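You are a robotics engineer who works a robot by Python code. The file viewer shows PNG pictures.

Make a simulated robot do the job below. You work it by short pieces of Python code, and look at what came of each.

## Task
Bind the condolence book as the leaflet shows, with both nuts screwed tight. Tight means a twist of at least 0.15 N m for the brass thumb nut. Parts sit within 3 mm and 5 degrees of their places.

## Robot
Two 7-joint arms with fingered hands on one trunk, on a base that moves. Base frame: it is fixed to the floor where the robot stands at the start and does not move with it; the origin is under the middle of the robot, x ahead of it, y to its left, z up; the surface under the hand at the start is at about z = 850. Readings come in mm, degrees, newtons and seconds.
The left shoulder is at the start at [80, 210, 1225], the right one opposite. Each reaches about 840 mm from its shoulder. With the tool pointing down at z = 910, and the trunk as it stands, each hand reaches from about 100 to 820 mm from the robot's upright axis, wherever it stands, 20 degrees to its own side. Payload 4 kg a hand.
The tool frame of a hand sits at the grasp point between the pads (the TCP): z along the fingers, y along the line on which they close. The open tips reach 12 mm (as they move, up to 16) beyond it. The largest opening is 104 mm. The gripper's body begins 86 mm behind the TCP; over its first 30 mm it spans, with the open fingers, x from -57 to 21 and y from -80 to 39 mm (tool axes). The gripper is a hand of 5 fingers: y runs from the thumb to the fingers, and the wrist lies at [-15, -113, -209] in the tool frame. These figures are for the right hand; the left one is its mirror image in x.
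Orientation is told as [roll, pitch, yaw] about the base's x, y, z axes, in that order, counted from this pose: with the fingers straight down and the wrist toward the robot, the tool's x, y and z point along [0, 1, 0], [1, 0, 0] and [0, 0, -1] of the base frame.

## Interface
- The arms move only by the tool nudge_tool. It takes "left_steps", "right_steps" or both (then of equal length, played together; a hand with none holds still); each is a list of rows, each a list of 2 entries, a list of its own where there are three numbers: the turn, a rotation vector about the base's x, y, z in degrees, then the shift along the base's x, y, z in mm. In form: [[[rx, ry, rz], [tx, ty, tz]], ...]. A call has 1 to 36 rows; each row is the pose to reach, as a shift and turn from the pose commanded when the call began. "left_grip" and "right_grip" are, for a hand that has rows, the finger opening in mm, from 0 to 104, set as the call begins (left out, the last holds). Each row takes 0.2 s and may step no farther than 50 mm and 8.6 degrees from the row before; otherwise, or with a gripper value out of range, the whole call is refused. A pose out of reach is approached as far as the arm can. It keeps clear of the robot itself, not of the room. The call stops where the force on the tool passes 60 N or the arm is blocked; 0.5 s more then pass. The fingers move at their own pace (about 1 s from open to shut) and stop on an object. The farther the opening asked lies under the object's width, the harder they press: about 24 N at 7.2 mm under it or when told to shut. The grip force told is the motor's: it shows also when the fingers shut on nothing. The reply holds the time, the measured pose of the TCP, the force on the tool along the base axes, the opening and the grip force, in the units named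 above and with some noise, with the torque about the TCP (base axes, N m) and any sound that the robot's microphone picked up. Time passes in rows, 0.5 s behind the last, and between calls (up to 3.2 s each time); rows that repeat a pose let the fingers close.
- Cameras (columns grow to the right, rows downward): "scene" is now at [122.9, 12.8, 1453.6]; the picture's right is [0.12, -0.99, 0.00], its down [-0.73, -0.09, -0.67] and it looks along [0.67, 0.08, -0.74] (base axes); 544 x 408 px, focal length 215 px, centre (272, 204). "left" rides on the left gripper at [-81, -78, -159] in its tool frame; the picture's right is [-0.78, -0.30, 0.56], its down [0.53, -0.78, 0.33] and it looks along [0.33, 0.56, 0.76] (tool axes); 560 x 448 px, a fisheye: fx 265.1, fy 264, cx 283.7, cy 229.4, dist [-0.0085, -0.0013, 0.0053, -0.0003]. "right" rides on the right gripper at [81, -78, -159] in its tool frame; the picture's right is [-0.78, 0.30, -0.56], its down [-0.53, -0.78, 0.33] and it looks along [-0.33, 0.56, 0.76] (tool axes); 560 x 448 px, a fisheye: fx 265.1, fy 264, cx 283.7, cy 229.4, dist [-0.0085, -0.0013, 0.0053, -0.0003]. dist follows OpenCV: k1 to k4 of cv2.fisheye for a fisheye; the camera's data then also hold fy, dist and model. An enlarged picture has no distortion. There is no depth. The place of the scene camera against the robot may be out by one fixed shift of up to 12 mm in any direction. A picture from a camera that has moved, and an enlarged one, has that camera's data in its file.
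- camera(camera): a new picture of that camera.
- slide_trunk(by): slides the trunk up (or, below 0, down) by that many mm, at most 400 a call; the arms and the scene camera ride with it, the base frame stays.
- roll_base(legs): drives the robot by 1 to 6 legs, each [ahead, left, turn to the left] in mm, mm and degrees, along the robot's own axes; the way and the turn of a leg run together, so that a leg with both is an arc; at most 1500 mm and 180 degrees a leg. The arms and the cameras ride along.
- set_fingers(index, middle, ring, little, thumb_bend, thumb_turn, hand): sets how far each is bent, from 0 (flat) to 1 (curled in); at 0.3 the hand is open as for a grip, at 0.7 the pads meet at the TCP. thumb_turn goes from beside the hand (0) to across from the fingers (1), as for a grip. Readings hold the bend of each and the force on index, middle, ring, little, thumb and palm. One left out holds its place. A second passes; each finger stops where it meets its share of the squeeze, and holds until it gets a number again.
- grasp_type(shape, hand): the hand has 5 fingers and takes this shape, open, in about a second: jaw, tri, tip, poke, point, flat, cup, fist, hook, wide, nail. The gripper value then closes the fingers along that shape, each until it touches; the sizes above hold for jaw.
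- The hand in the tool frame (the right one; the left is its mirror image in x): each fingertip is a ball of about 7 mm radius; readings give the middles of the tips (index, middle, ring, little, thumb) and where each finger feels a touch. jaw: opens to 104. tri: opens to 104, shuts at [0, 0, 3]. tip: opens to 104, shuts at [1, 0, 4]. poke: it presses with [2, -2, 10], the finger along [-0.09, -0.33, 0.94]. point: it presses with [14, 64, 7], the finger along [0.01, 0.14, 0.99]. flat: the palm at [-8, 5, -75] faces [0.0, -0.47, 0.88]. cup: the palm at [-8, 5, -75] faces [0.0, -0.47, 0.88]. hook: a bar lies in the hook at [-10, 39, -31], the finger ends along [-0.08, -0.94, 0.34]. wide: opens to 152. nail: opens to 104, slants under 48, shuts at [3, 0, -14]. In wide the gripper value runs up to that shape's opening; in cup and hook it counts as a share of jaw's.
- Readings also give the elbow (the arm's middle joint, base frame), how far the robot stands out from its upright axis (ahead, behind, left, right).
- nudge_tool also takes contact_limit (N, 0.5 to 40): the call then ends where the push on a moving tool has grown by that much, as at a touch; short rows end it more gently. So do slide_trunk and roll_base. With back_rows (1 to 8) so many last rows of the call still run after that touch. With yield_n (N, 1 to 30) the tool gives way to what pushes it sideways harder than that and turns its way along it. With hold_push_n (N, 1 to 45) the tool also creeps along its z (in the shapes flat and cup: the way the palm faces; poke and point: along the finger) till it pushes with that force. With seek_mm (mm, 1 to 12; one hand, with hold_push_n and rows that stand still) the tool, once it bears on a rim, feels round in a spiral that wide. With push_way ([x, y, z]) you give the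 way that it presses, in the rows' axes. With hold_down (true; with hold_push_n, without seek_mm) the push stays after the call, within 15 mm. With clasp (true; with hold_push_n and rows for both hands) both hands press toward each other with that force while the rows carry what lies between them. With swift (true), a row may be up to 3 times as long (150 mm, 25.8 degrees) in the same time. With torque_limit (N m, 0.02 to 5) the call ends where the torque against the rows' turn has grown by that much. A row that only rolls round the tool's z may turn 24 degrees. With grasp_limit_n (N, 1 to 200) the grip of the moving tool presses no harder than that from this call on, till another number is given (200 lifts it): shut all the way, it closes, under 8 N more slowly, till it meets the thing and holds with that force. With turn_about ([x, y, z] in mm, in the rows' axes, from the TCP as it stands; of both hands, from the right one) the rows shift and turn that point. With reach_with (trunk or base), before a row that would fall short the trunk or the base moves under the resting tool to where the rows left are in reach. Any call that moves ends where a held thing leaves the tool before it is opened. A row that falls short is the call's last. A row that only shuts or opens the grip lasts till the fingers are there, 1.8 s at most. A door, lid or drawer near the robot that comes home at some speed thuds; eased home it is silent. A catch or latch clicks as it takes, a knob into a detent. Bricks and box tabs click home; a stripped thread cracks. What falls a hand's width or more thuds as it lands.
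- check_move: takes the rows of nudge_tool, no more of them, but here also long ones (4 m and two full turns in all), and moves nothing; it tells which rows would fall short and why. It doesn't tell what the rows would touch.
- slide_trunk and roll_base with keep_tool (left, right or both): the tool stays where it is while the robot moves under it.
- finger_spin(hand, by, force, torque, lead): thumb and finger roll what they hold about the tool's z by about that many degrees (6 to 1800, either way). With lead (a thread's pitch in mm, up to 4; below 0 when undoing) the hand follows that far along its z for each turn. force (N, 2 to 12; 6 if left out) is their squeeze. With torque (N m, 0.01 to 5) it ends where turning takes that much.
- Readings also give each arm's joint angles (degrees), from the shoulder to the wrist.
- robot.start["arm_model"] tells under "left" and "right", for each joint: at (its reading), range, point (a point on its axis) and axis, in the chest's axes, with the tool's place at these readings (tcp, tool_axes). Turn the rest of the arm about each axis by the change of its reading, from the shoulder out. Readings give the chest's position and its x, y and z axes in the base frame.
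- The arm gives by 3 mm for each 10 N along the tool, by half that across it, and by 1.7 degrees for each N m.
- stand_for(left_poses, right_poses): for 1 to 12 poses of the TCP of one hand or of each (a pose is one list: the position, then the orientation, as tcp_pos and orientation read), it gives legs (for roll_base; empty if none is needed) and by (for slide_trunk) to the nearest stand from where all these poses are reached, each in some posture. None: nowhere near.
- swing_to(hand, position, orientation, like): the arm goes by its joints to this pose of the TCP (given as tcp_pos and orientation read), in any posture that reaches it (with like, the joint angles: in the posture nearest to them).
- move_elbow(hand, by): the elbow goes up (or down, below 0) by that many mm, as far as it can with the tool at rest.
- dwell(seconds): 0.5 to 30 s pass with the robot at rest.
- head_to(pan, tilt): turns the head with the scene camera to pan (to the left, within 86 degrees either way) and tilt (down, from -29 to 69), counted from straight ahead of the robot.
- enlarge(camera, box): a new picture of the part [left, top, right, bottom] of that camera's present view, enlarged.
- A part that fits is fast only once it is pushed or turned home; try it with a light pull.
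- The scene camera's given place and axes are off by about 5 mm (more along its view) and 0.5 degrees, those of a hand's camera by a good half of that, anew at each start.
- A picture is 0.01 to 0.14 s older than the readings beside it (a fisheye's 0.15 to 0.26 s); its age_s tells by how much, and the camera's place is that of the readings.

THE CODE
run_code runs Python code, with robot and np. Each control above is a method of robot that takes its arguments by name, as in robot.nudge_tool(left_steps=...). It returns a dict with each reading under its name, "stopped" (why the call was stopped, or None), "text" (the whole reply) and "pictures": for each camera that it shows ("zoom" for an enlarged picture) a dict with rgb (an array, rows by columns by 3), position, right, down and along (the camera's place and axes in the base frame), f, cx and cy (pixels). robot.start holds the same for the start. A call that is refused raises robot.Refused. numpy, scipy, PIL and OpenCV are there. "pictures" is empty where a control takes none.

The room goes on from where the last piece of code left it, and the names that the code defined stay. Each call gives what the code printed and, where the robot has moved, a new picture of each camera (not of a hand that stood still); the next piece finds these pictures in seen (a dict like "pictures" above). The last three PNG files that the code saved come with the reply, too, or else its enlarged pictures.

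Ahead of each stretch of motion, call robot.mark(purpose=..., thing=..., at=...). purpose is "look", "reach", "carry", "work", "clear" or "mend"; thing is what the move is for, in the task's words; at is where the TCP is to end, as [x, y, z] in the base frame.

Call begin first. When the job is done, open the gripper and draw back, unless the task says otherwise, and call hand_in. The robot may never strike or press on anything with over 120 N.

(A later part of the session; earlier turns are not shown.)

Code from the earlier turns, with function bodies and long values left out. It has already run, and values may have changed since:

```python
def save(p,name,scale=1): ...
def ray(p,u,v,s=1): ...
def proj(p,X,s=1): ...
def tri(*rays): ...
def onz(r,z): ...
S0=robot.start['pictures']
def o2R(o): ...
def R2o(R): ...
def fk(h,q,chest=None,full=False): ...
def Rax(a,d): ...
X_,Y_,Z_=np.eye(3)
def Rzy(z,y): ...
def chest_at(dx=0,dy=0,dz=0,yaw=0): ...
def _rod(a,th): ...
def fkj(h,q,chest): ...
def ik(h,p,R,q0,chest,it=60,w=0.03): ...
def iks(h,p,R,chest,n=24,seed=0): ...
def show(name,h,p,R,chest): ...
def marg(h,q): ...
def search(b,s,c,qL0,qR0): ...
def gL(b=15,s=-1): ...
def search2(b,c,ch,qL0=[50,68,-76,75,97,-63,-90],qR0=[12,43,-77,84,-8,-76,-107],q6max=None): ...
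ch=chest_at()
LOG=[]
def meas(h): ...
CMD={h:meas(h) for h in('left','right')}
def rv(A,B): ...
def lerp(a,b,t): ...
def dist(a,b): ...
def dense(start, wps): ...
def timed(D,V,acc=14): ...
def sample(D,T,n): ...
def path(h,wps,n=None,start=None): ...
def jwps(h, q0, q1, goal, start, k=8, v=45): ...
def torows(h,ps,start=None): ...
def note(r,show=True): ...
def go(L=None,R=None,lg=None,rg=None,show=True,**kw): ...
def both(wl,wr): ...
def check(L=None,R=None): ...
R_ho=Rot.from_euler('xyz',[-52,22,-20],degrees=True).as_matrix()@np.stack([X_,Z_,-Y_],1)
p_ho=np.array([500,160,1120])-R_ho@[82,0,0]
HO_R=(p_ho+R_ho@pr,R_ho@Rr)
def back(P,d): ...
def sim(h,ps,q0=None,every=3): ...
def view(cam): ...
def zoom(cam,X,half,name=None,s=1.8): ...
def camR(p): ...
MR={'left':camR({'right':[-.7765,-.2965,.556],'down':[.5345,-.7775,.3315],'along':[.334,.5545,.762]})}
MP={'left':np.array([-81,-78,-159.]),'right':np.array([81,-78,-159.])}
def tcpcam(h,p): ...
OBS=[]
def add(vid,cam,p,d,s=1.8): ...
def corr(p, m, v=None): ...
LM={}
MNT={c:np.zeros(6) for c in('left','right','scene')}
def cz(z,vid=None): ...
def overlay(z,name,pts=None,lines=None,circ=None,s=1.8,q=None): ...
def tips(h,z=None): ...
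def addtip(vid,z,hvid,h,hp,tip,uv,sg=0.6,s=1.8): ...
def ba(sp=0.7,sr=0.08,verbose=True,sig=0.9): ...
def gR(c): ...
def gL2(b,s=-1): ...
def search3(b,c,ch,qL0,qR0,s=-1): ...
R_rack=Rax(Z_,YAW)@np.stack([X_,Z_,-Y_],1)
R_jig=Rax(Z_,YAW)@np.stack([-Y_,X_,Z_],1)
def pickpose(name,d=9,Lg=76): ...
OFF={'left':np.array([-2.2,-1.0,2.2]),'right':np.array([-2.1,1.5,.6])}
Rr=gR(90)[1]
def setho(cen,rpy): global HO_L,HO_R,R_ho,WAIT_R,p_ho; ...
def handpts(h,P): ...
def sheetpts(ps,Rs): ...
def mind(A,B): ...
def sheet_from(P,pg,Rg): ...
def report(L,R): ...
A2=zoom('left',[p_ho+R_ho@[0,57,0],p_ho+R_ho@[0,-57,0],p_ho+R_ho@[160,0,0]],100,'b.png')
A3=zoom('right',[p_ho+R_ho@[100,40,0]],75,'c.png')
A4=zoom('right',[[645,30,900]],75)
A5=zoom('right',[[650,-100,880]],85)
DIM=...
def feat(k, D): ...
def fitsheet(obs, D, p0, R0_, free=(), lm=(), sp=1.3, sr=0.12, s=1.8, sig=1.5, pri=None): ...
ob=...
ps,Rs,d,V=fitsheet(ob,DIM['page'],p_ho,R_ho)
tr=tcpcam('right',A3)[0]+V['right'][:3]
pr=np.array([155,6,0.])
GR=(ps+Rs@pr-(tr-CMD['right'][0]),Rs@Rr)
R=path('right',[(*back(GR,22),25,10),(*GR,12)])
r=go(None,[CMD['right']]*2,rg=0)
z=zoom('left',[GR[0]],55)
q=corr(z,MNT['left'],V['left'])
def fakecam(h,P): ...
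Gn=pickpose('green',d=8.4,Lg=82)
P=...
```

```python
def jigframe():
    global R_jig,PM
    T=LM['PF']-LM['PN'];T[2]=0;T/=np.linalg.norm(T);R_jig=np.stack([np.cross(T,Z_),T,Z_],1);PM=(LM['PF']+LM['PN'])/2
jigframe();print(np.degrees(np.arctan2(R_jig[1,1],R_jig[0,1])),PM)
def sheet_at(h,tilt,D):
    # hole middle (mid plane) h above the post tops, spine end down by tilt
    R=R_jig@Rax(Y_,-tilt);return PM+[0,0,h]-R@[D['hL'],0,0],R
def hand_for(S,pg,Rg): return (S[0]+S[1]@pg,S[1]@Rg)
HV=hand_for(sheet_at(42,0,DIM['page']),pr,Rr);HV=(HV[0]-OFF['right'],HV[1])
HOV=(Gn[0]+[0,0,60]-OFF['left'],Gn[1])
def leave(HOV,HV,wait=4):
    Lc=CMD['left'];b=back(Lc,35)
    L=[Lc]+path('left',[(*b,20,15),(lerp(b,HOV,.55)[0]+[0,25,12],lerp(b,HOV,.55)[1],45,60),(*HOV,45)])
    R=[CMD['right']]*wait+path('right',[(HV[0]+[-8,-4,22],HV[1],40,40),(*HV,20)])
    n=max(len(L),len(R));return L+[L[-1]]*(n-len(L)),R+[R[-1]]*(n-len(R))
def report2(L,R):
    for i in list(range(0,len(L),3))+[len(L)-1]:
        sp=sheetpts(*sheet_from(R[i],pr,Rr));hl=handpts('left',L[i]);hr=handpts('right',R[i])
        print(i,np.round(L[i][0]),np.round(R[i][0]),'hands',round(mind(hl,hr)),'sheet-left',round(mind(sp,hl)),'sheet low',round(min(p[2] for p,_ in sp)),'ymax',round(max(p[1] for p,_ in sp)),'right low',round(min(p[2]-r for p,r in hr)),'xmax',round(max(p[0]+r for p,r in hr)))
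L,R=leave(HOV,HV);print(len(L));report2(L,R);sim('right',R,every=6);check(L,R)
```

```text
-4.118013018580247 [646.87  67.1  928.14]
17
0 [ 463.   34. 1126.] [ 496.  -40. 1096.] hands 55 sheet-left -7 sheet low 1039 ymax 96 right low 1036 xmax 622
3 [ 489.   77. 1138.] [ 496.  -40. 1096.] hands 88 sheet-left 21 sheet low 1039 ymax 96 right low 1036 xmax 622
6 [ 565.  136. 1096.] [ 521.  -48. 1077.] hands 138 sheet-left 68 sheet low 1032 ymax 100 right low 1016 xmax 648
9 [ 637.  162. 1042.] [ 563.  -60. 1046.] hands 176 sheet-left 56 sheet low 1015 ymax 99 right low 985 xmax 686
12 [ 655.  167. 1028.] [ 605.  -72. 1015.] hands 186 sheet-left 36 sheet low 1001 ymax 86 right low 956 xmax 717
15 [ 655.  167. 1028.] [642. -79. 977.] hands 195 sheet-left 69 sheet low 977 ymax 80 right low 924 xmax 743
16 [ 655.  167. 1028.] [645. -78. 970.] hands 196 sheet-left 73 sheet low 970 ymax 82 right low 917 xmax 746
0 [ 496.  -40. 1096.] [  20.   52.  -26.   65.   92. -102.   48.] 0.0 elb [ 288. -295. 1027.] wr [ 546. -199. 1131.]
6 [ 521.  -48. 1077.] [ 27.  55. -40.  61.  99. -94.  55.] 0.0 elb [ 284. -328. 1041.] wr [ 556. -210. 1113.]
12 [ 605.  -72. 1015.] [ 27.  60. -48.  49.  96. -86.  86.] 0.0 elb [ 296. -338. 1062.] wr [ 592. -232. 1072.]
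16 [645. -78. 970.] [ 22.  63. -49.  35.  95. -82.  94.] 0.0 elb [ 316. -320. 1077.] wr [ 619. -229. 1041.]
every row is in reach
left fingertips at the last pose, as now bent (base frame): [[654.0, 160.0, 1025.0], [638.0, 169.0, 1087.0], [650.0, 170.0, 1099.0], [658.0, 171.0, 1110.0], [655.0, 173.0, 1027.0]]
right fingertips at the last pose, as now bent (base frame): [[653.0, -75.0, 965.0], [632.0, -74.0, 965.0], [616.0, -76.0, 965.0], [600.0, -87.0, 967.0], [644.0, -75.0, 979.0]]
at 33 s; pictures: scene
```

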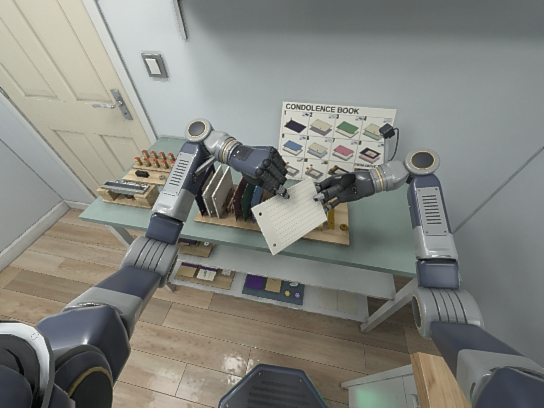

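```python
robot.mark(purpose='carry',thing='first page block',at=[float(x) for x in HV[0]])
r=go(L,R,lg=26);print(r['right_fingertips'])
B1=zoom('scene',[[645,0,940]],48,'a.png');B2=zoom('left',[PM+[0,0,20]],58,'b.png');B3=zoom('right',[PM+[0,0,20]],62,'c.png')
```

```text
left [ 655.6  167.5 1031.4] err [1.06 0.43 3.67] [-0.01 -0.1  -0.1 ] F [0.9, 0.4, 0.0] M [-0.01, 0.01, 0.01] w 27.9 0.1 ff [0.0, 0.1, 0.0, 0.1, 0.0, 0.0] q [ 28.  69. -44.  56.  78. -84. -88.]
right [642.5 -78.  969.6] err [-2.18 -0.44  0.06] [-0.3  -0.04  0.02] F [0.2, 0.5, 0.5] M [-0.06, -0.04, 0.02] w 0.3 24.0 ff [15.4, 4.6, 2.2, 0.1, 21.3, 0.0] q [ 16.  57. -25.  39.  73. -90.  95.]
t 37.8 [5.1, 0.9, 1224.4] {'right_touch': [[6.5, 3.3, 4.0], [-10.6, 1.0, 2.3], [-26.3, -2.3, 0.3], None, [0.8, -2.9, 1.4]], "left joints allow a turn about the tool's z of": [90.0, -260.0], "right joints allow a turn about the tool's z of": [20.0, -130.0]}
[[4.5, 7.7, 3.5], [-9.7, 5.5, 2.8], [-26.4, 3.2, -0.9], [-42.2, 2.6, -13.1], [0.1, -7.0, 3.1]]
at 38 s; pictures: scene, right, left, a.png, b.png, c.png
```

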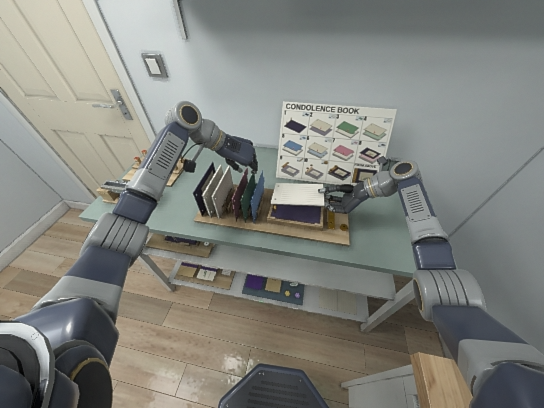

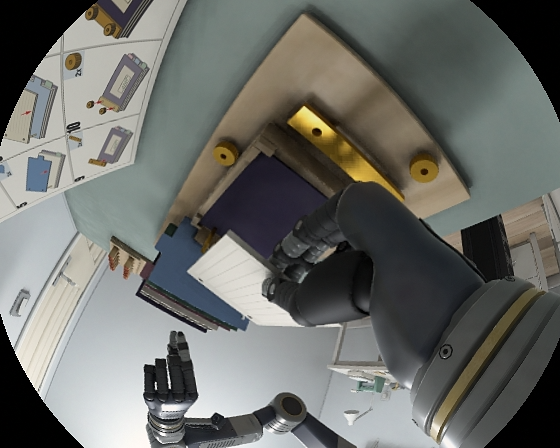

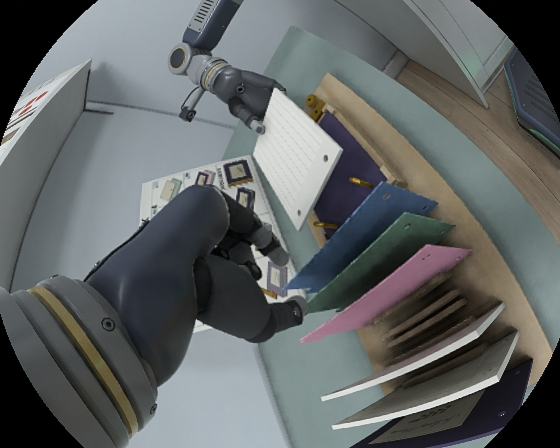

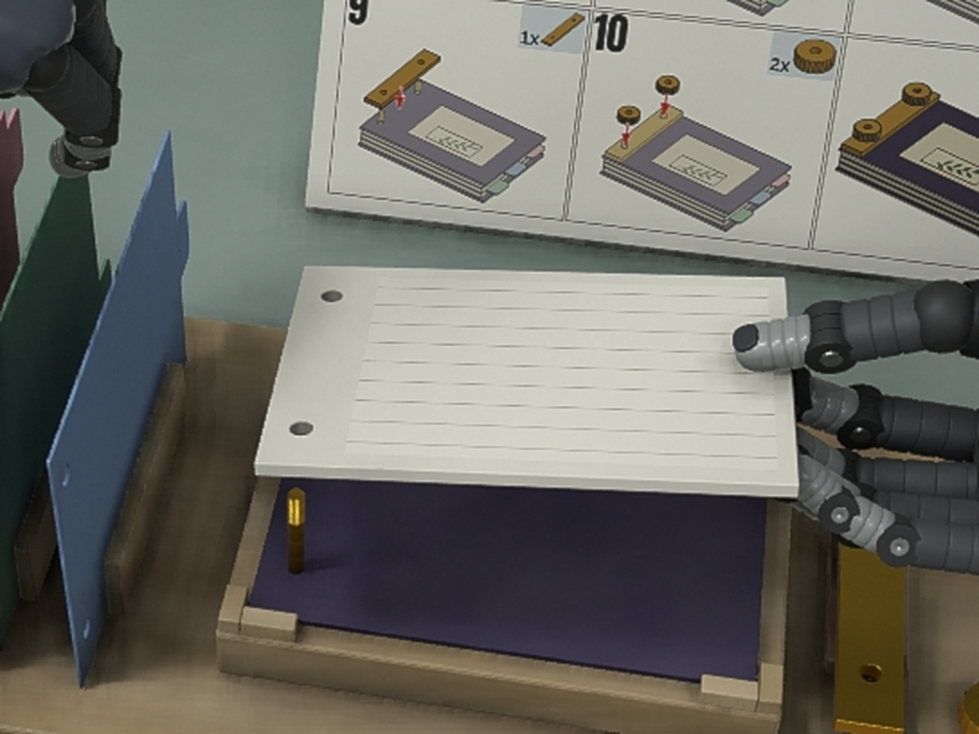

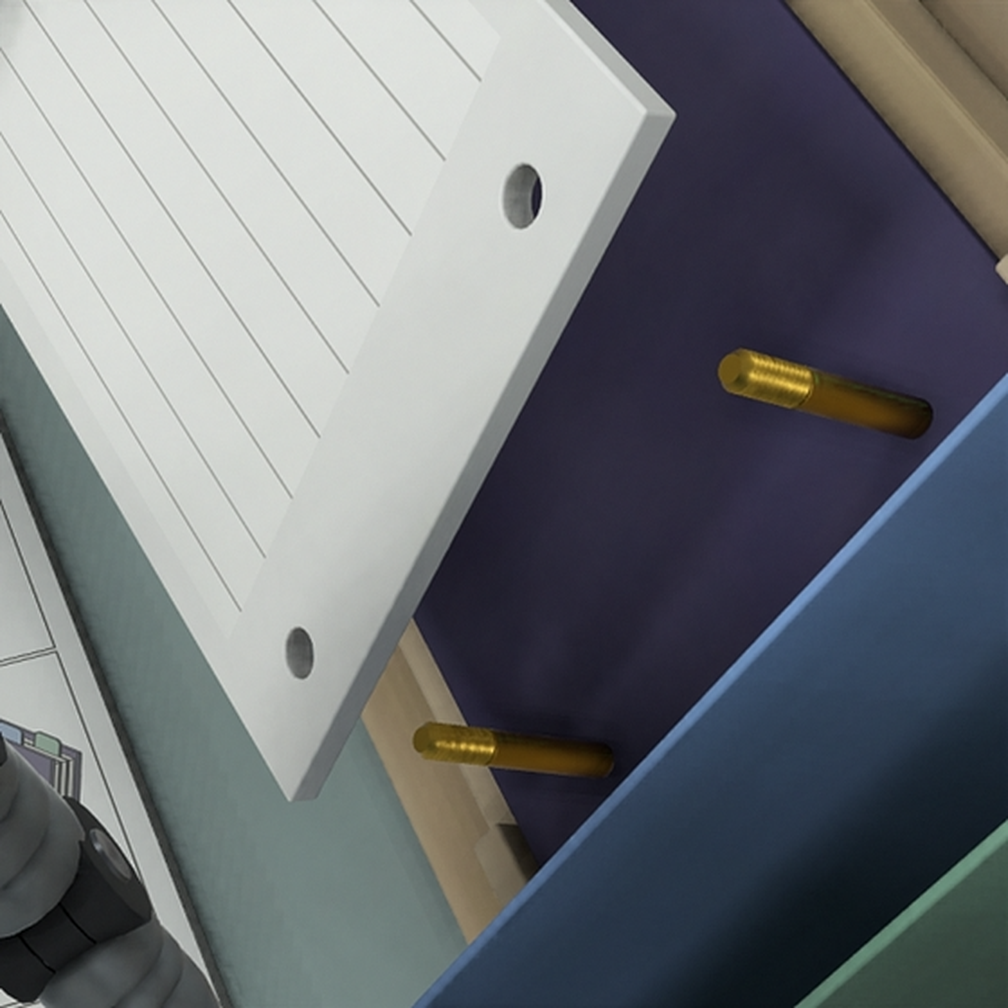

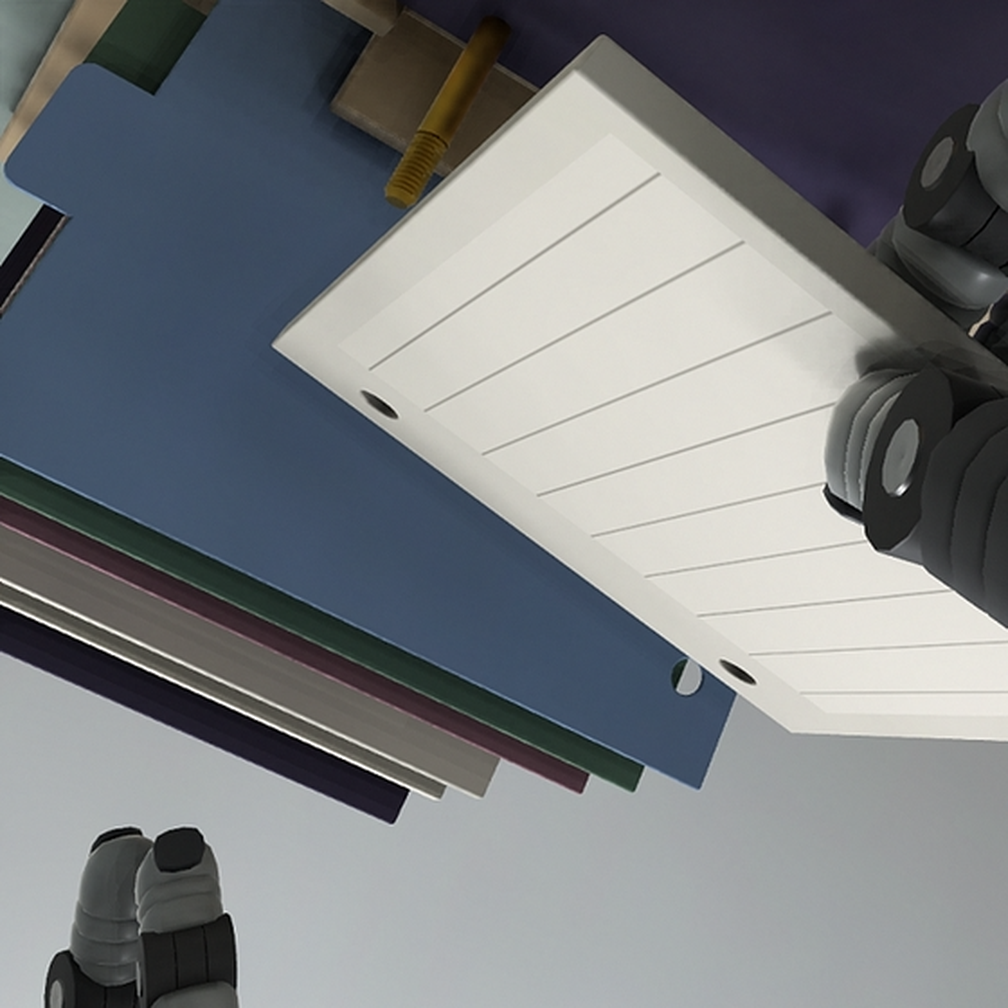

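```python
ob=[(B1,{'stu':(304,267),'ftu':(785,277),'sbu':(256,461),'sbd':(257,473),'fbu':(799,484),'fbd':(796,497),'htu':(331,296),'hbu':(301,429),'PN':(296,492),'PNb':(296,569),'SHn':(871,673)}),
(B2,{'sbu':(642,115),'sbd':(675,115),'stu':(290,801),'std':(316,800),'hbu':(522,196),'htu':(299,653),'PN':(730,372),'PF':(422,740),'PNb':(917,418),'PFb':(602,762)}),
(B3,{'stu':(272,346),'ftu':(571,68),'ftd':(603,33),'sbu':(793,732),'htu':(379,405),'hbu':(738,671),'PF':(396,201),'blue top near':(699,790)})]
S=sheet_at(35,3,DIM['page'])
ps,Rs,d,V=fitsheet(ob,DIM['page'],*S,free=('Ls','W','t','hL'))
def holes(ps,Rs,D):
    for k,P in(('hbm','PN'),('htm','PF')): print(P,'hole - post (L,T,up)',R_jig.T@(ps+Rs@feat(k,D)-LM[P]))
    print('sheet turn about L,T,N',R_jig.T@rv(Rs,R_jig))
holes(ps,Rs,d)
print('in hand',Rs.T@(CMD['right'][0]-ps),Rs.T@rv(Rs@Rr,CMD['right'][1]))
print('right true-cmd',tcpcam('right',B3)[0]+V['right'][:3]-CMD['right'][0],'left',tcpcam('left',B2)[0]+V['left'][:3]-CMD['left'][0])
```

```text
rms 0.97 [] {'Ls': np.float64(161.29), 'W': np.float64(112.13), 't': np.float64(4.64), 'hL': np.float64(11.74)}
   left [-0.77 -0.2  -0.19 -0.   -0.06 -0.04]
   right [-4.21  3.02  2.5   0.15  0.08 -0.  ]
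   scene [ 0.7  -0.46 -0.47  0.05 -0.01 -0.  ]
PN hole - post (L,T,up) [  4.63 -12.63  42.1 ]
PF hole - post (L,T,up) [  1.01 -13.96  29.47]
sheet turn about L,T,N [-9.36 -4.62  3.16]
in hand [154.44  13.41  -3.01] [-9.36 -4.62  3.16]
right true-cmd [-6.58  2.66  1.78] left [-1.19 -1.27  2.31]
at 38 s; pictures: none, as the robot has not moved
```

```python
C1=zoom('right',[LM['SHf'],LM['nutB']],85);C2=zoom('right',[LM['nutR']],60)
def move_sheet(S0_,S1_,P=None,off=None):
    # hand pose that takes the sheet from S0_ to S1_
    P=P or CMD['right'];off=OFF['right'] if off is None else off;dR=S1_[1]@S0_[1].T
    return S1_[0]+dR@(P[0]+off-S0_[0])-off,dR@P[1]
D=dict(DIM['page']);D.update(Ls=161.6,W=112.3,hL=11.8);DIM['page']=D;DIM['div'].update(Ls=161.6,W=112.3,hL=11.8)
OFF['right']=np.array([-4,1.8,1.])
S1=sheet_at(8,3,D);P1=move_sheet((ps,Rs),S1);print(P1[0])
robot.mark(purpose='carry',thing='first page block',at=[float(x) for x in P1[0]])
r=go(None,path('right',[(*P1,14)]));print(r['right_fingertips'])
B1=zoom('scene',[[645,0,925]],48,'a.png');B2=zoom('left',[PM+[0,0,5]],58,'b.png');B3=zoom('right',[PM+[0,0,10]],62,'c.png')
```

```text
[649.98 -75.9  939.96]
left [ 655.6  167.4 1031.5] err [1.06 0.33 3.77] [-0.01 -0.1  -0.1 ] F [0.0, 0.1, -0.3] M [-0.01, -0.01, 0.04] w 27.9 0.2 ff [0.0, 0.0, 0.0, 0.0, 0.0, 0.0] q [ 28.  69. -44.  56.  78. -84. -88.]
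right [646.8 -75.9 941.1] err [-3.18  0.    1.14] [-0.21 -0.13 -0.08] F [0.8, -0.4, 0.0] M [-0.08, 0.03, 0.02] w 0.3 24.2 ff [15.3, 4.5, 2.1, 0.0, 21.3, 0.0] q [ 18.  50. -26.  45.  74. -80.  87.]
t 39.3 [4.4, 0.4, 1224.2] {'right_touch': [[6.3, 3.5, 4.7], [-10.3, 1.0, 2.8], [-26.0, -2.2, 0.7], None, [-0.7, -3.7, 1.7]], "right joints allow a turn about the tool's z of": [30.0, -120.0]}
[[4.5, 7.7, 3.5], [-9.7, 5.5, 2.8], [-26.4, 3.2, -0.9], [-42.2, 2.6, -13.1], [0.1, -7.0, 3.1]]
at 39 s; pictures: scene, right, a.png, b.png, c.png
```

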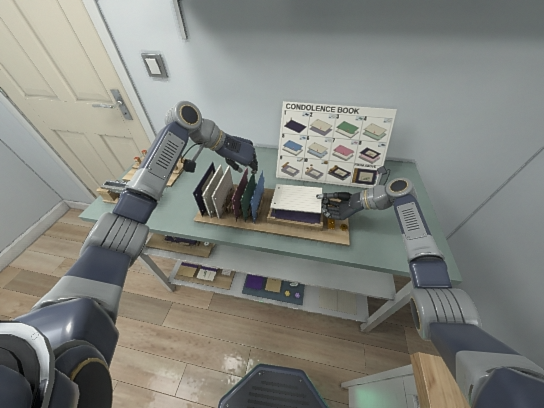

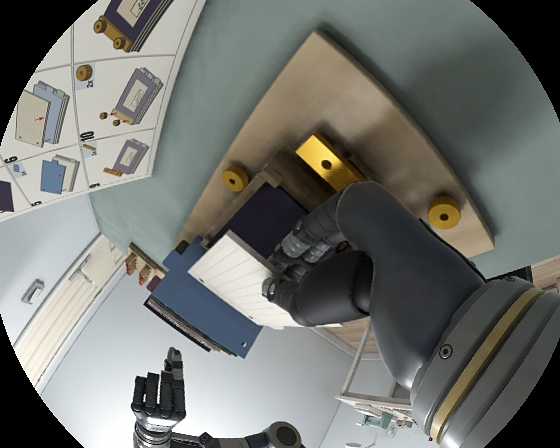

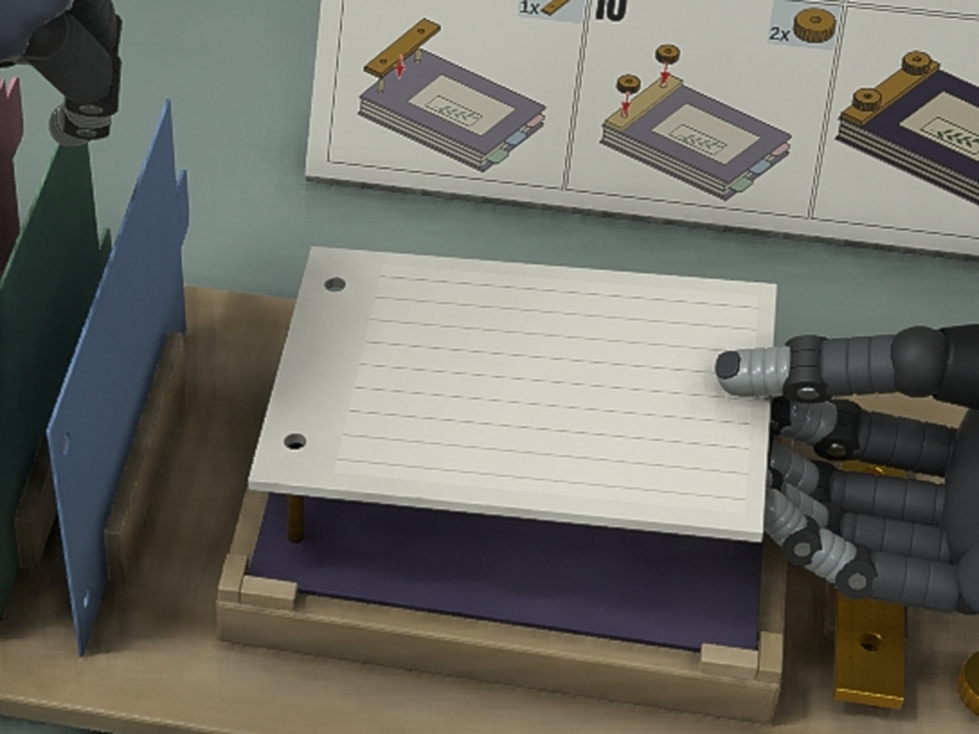

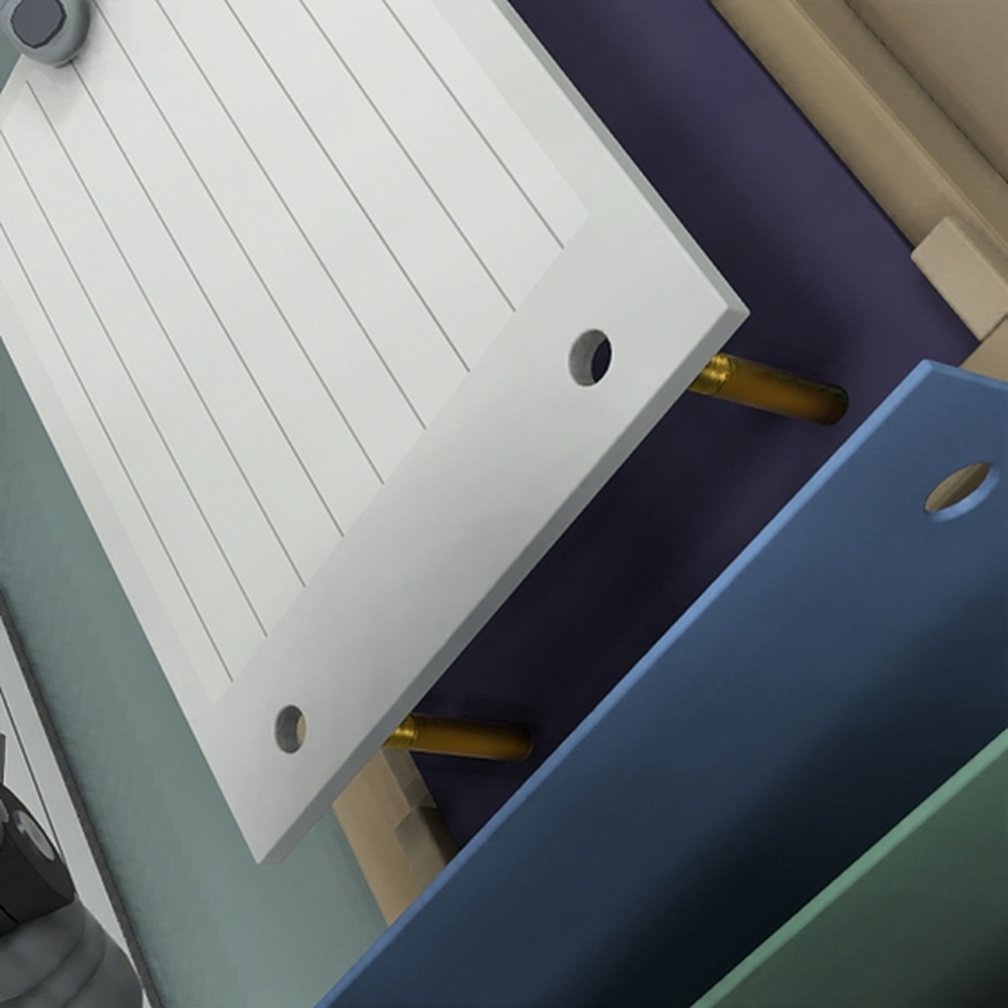

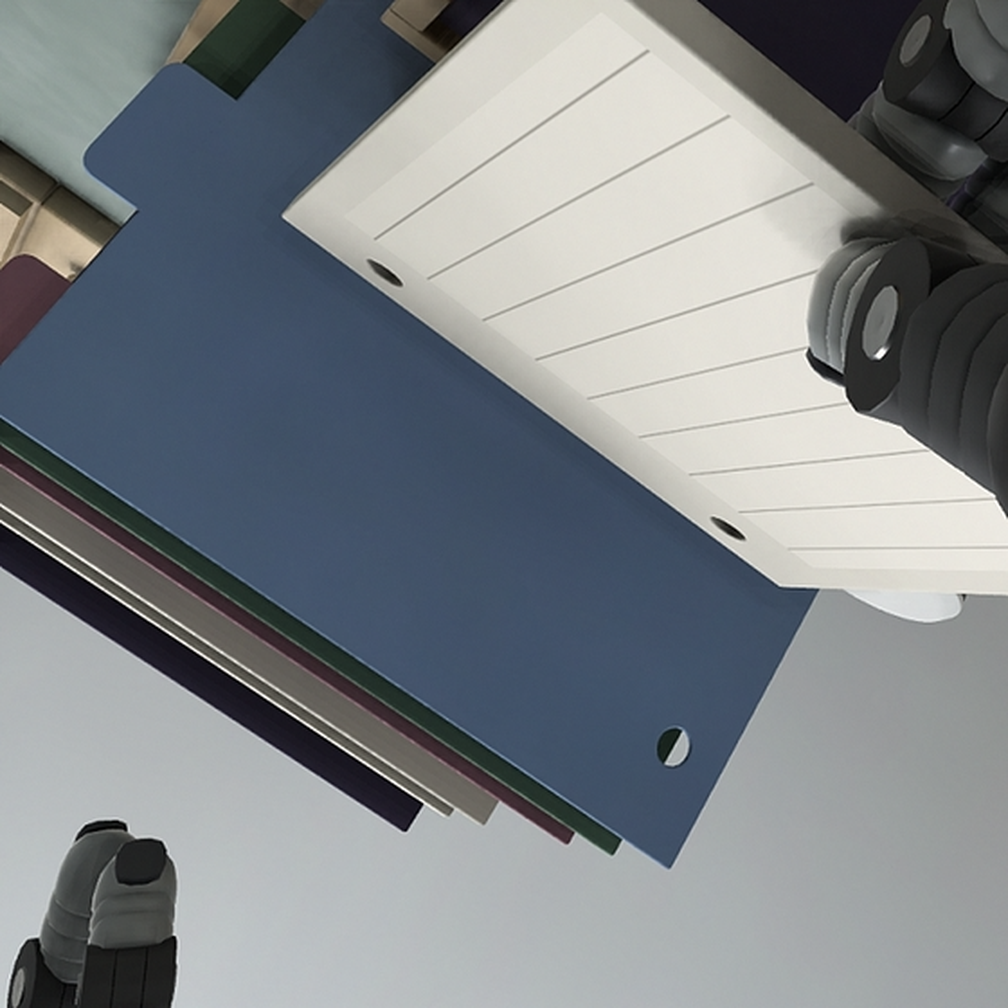

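```python
obL=(ob[1][0],{k:v for k,v in ob[1][1].items() if k in LM});obS=(ob[0][0],{k:v for k,v in ob[0][1].items() if k in LM})
ob2=[(B1,{'stu':(311,247),'ftu':(776,284),'sbu':(250,480),'sbd':(250,490),'fbu':(763,528),'fbd':(761,541),'htu':(335,284),'hbu':(295,441),'PNb':(296,538),'SHn':(871,642)}),
(B2,{'sbu':(724,310),'sbd':(749,314),'stu':(259,864),'std':(279,863),'hbu':(590,357),'htu':(291,729),'PNb':(833,405),'PFb':(521,743),'blue top near':(927,363)}),obL,obS]
ps,Rs,d,V=fitsheet(ob2,D,*S1);holes(ps,Rs,D)
```

```text
rms 1.27 [('scene', 'sbd', [1.6, -2.6]), ('scene', 'PN', [0.1, 2.8])] {}
   left [-1.48 -0.06  0.1   0.04 -0.16 -0.01]
   scene [ 1.24 -0.01 -0.48  0.13 -0.02 -0.11]
PN hole - post (L,T,up) [0.06 2.42 6.75]
PF hole - post (L,T,up) [-0.14  2.2   6.73]
sheet turn about L,T,N [ 0.2  -3.02  0.15]
at 39 s; pictures: none, as the robot has not moved
```

```python
S=(ps,Rs)
Pa=move_sheet(S,sheet_at(5.5,3,D));Pb=move_sheet(S,sheet_at(-4,4.5,D));Pc=move_sheet(S,sheet_at(-13,8,D));print(Pa[0],Pb[0],Pc[0])
robot.mark(purpose='carry',thing='first page block',at=[float(x) for x in Pc[0]])
R=path('right',[(*Pa,3),(*Pb,3.5)]);print(len(R))
r=go(None,R);print(r['right_fingertips'])
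B1=zoom('scene',[[645,0,925]],48,'a.png');B2=zoom('left',[PM+[0,0,0]],58,'b.png')
```

```text
[647.33 -75.77 938.66] [647.34 -75.56 932.84] [647.4  -74.71 932.42]
4
left [ 655.5  167.4 1031.5] err [0.96 0.33 3.77] [-0.01 -0.1  -0.1 ] F [-0.7, -0.5, -0.7] M [0.01, 0.03, 0.03] w 27.9 0.0 ff [0.0, 0.0, 0.1, 0.0, 0.1, 0.1] q [ 28.  69. -44.  56.  78. -84. -88.]
right [645.7 -76.8 934.1] err [-1.64 -1.24  1.26] [-0.23  0.21 -0.54] F [0.1, 0.4, -0.4] M [-0.04, 0.0, 0.02] w 0.5 23.8 ff [15.5, 4.7, 2.3, 0.0, 21.8, 0.0] q [ 18.  50. -26.  45.  72. -79.  88.]
t 40.5 [4.3, 0.4, 1224.2] {'right_touch': [[5.9, 2.6, 3.7], [-10.3, 0.7, 2.8], [-24.9, -2.2, 0.1], None, [-0.4, -3.6, 2.6]], "right joints allow a turn about the tool's z of": [30.0, -120.0]}
[[4.5, 7.7, 3.5], [-11.2, 5.6, 3.4], [-26.4, 3.2, -0.9], [-42.2, 2.6, -13.1], [0.6, -6.8, 2.7]]
at 40 s; pictures: scene, right, a.png, b.png
```

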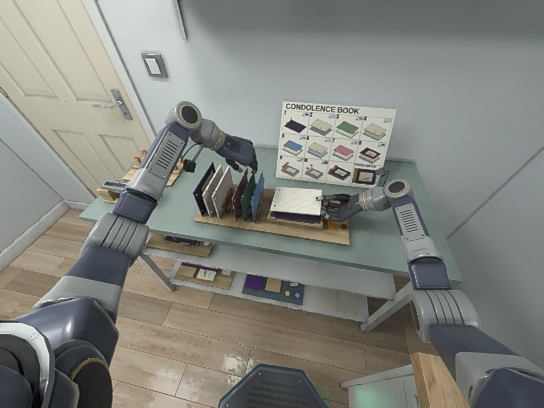

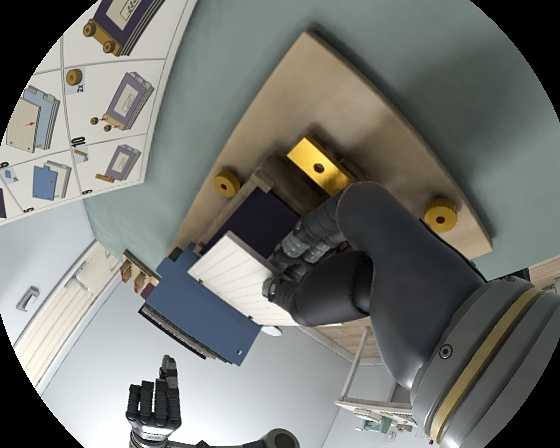

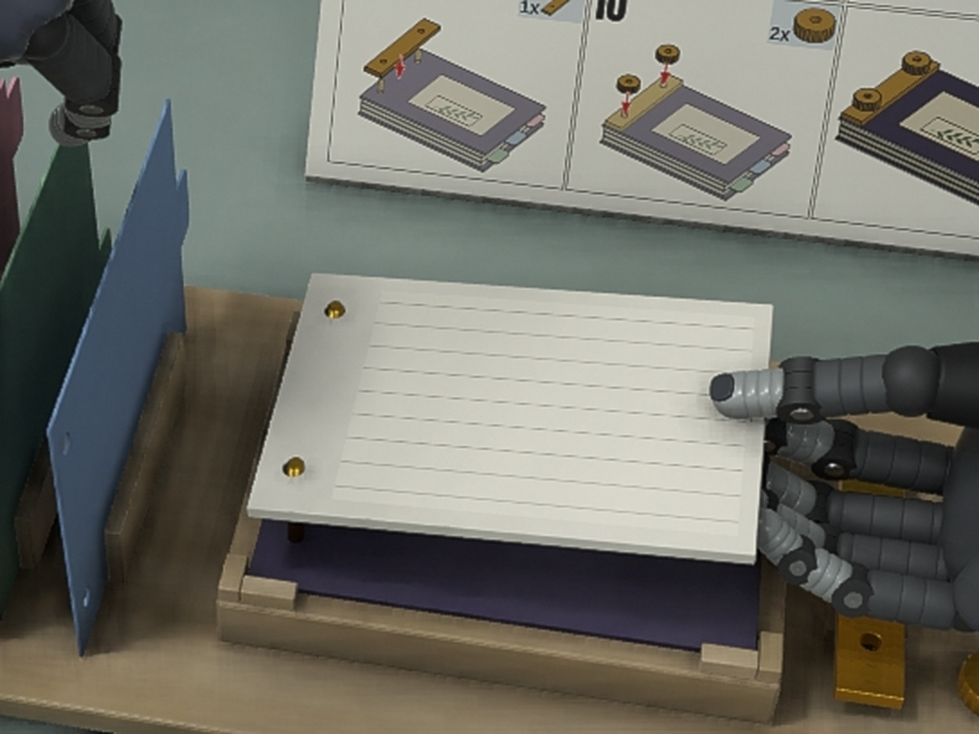

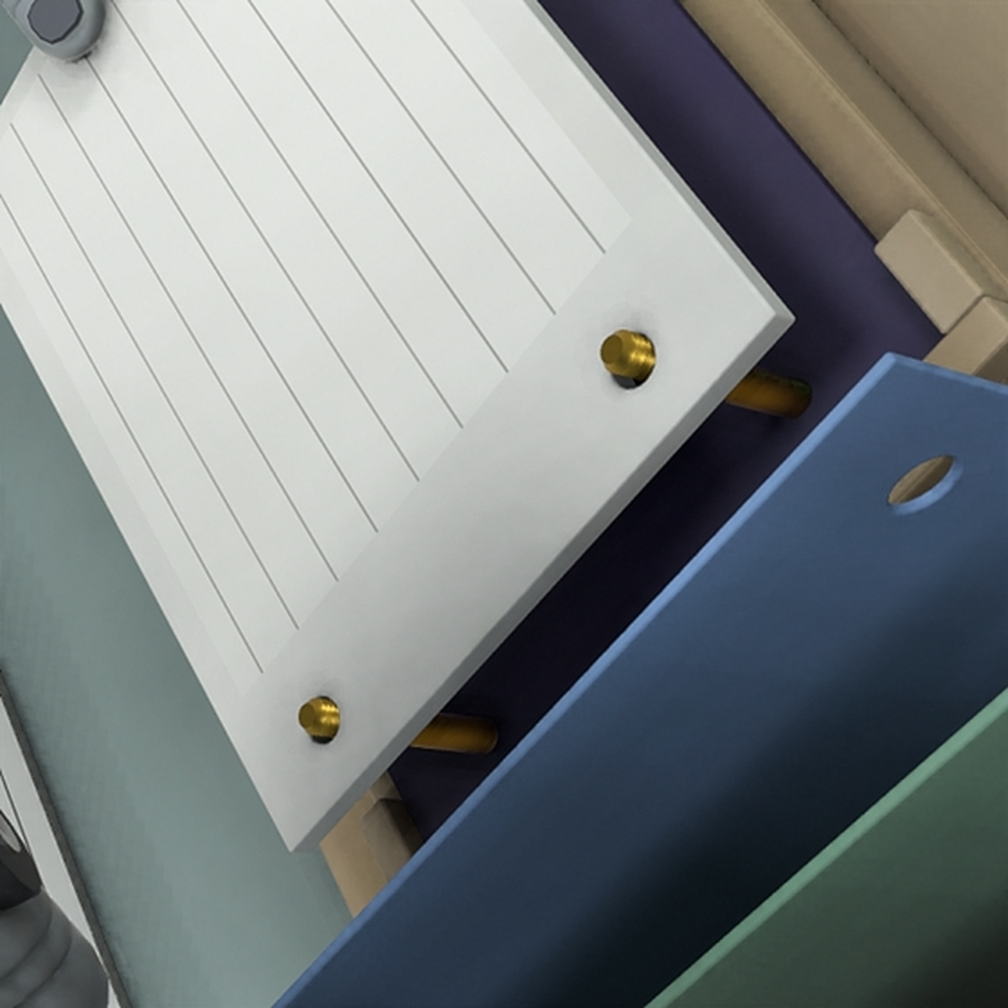

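```python
Pc=move_sheet(S,sheet_at(-13,8.5,D),Pb if False else P1);Pc=(Pc[0]+R_jig@[0,-.6,0],Pc[1]);print(Pc[0])
r=go(None,path('right',[(*Pc,5)]))
if not r['stopped'] and np.linalg.norm(r['right_contact_force'])<4:
    Rf=R_jig@Rax(Y_,-6)@Rr
    P2=(Pc[0]+R_jig@[2,0,2],lerp(Pc,(Pc[0],Rf),.6)[1]);P3=(Pc[0]+R_jig@[34,0,3],Rf)
    robot.mark(purpose='clear',thing='first page block',at=[float(x) for x in P3[0]])
    r=go(None,path('right',[(*P2,8,2),(*P3,9)]),rg=12)
B1=zoom('scene',[[645,0,910]],48,'a.png');B2=zoom('left',[PM+[0,0,-10]],62,'b.png')
```

```text
[646.81 -74.5  933.64]
left [ 655.5  167.4 1031.5] err [0.96 0.33 3.77] [-0.01 -0.1  -0.1 ] F [0.4, 0.9, -0.2] M [0.0, 0.02, 0.01] w 27.9 0.0 ff [0.0, 0.0, 0.0, 0.0, 0.0, 0.0] q [ 28.  69. -44.  56.  78. -84. -88.]
right [644.9 -74.1 934. ] err [-1.91  0.4   0.36] [-0.45  0.08 -0.19] F [0.2, 0.2, -0.3] M [-0.05, 0.0, -0.02] w 0.5 23.7 ff [15.5, 4.4, 2.2, 0.0, 21.6, 0.0] q [ 18.  50. -28.  48.  69. -80.  92.]
t 41.7 [4.3, 0.4, 1224.2] {'right_touch': [[6.0, 2.5, 4.4], [-10.4, 0.8, 3.5], [-26.4, -1.6, -0.3], None, [0.0, -3.0, 1.5]], "right joints allow a turn about the tool's z of": [30.0, -120.0]}
left [ 655.5  167.3 1031.5] err [0.96 0.23 3.77] [-0.01 -0.1  -0.1 ] F [0.1, 0.5, 1.0] M [0.02, 0.01, 0.0] w 27.9 0.1 ff [0.0, 0.0, 0.0, 0.1, 0.0, 0.0] q [ 28.  69. -44.  56.  78. -84. -88.]
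right [ 642.2 -108.9  937.6] err [-2.17 -0.48  0.96] [-0.2  -0.02 -0.48] F [-1.2, 0.0, -0.1] M [0.0, -0.01, 0.02] w 9.4 0.1 ff [0.1, 0.1, 0.0, 0.0, 0.0, 0.0] q [ 19.  58. -28.  37.  70. -89.  92.]
t 43.8 [4.4, 0.2, 1224.2] {"right joints allow a turn about the tool's z of": [20.0, -130.0]}
at 44 s; pictures: scene, right, a.png, b.png
```

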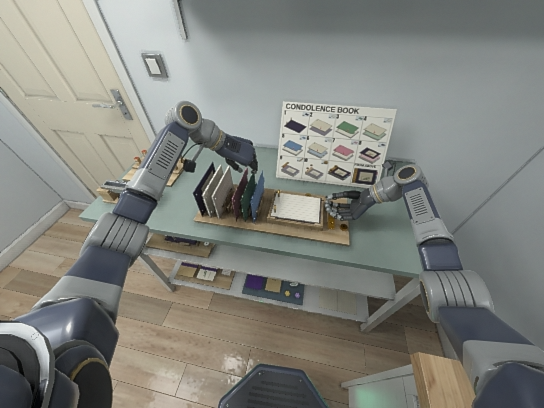

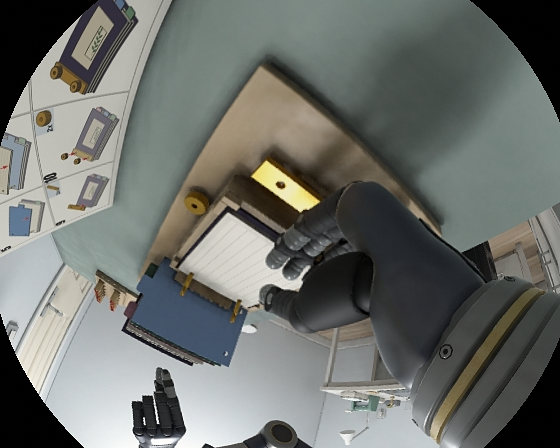

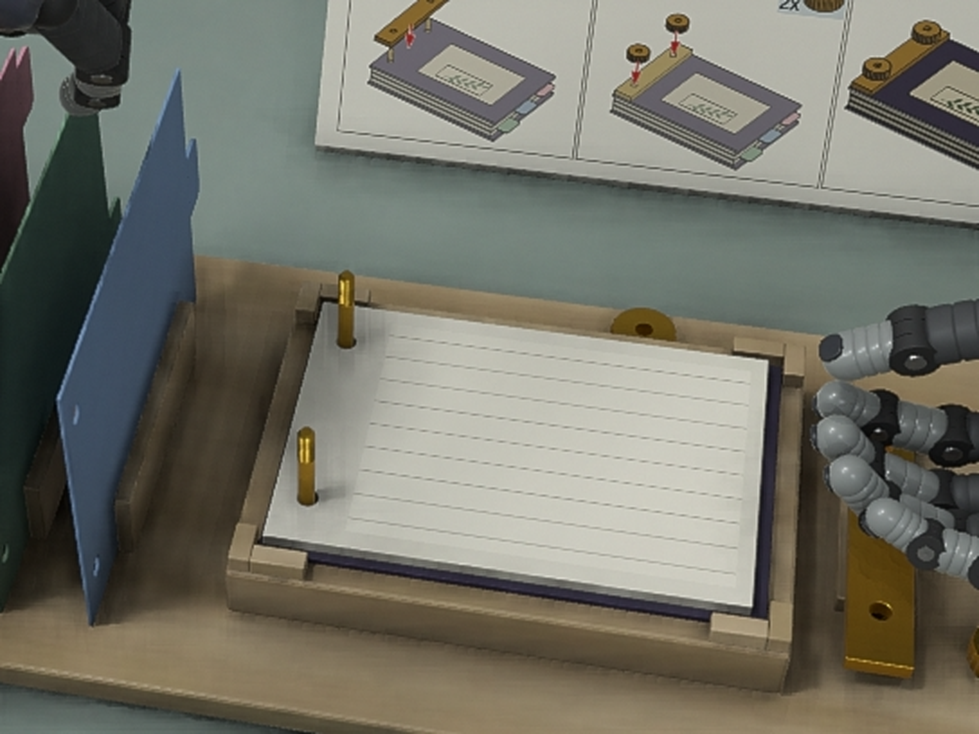

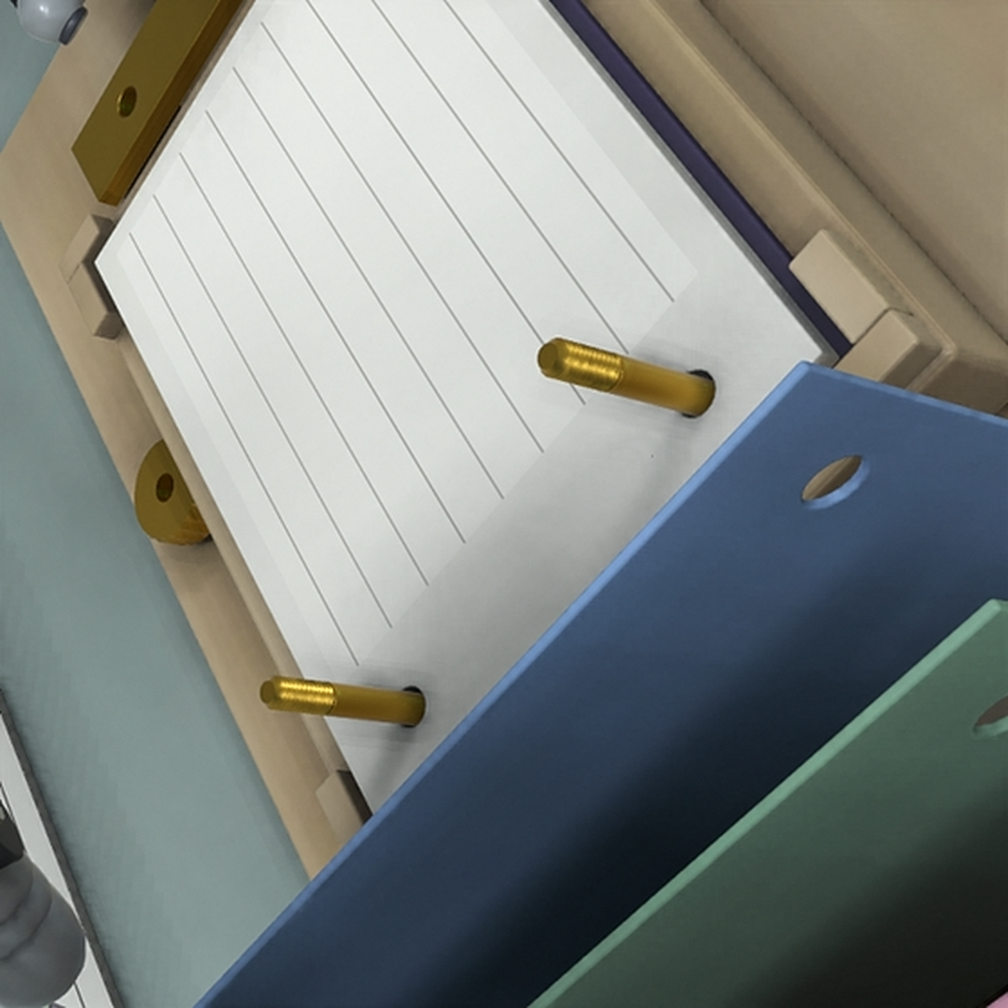

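```python
add('L3','left',B2,{'PN':(548,358),'PF':(269,693),'SHf':(127,101),'SFR':(72,149),'SFL':(106,202),'nutB':(165,487),'blue top near':(806,364),'green top near':(995,601)})
add('S2','scene',B1,{'PN':(307,431),'PF':(347,275),'SHn':(881,610),'nutB':(644,329),'SNL':(845,659),'SNR':(915,666),'blue top near':(58,400),'blue top far':(179,69),'blue bot near':(91,625)})
Z=zoom('left',[LM['green top near'],LM['p2 top far'],LM['p2 top near']],135)
overlay(Z,'a.png',pts=list(LM.values()));overlay(C1,'b.png',pts=list(LM.values()));overlay(C2,'c.png',pts=list(LM.values()))
```

```text
at 44 s; pictures: a.png, b.png, c.png
```

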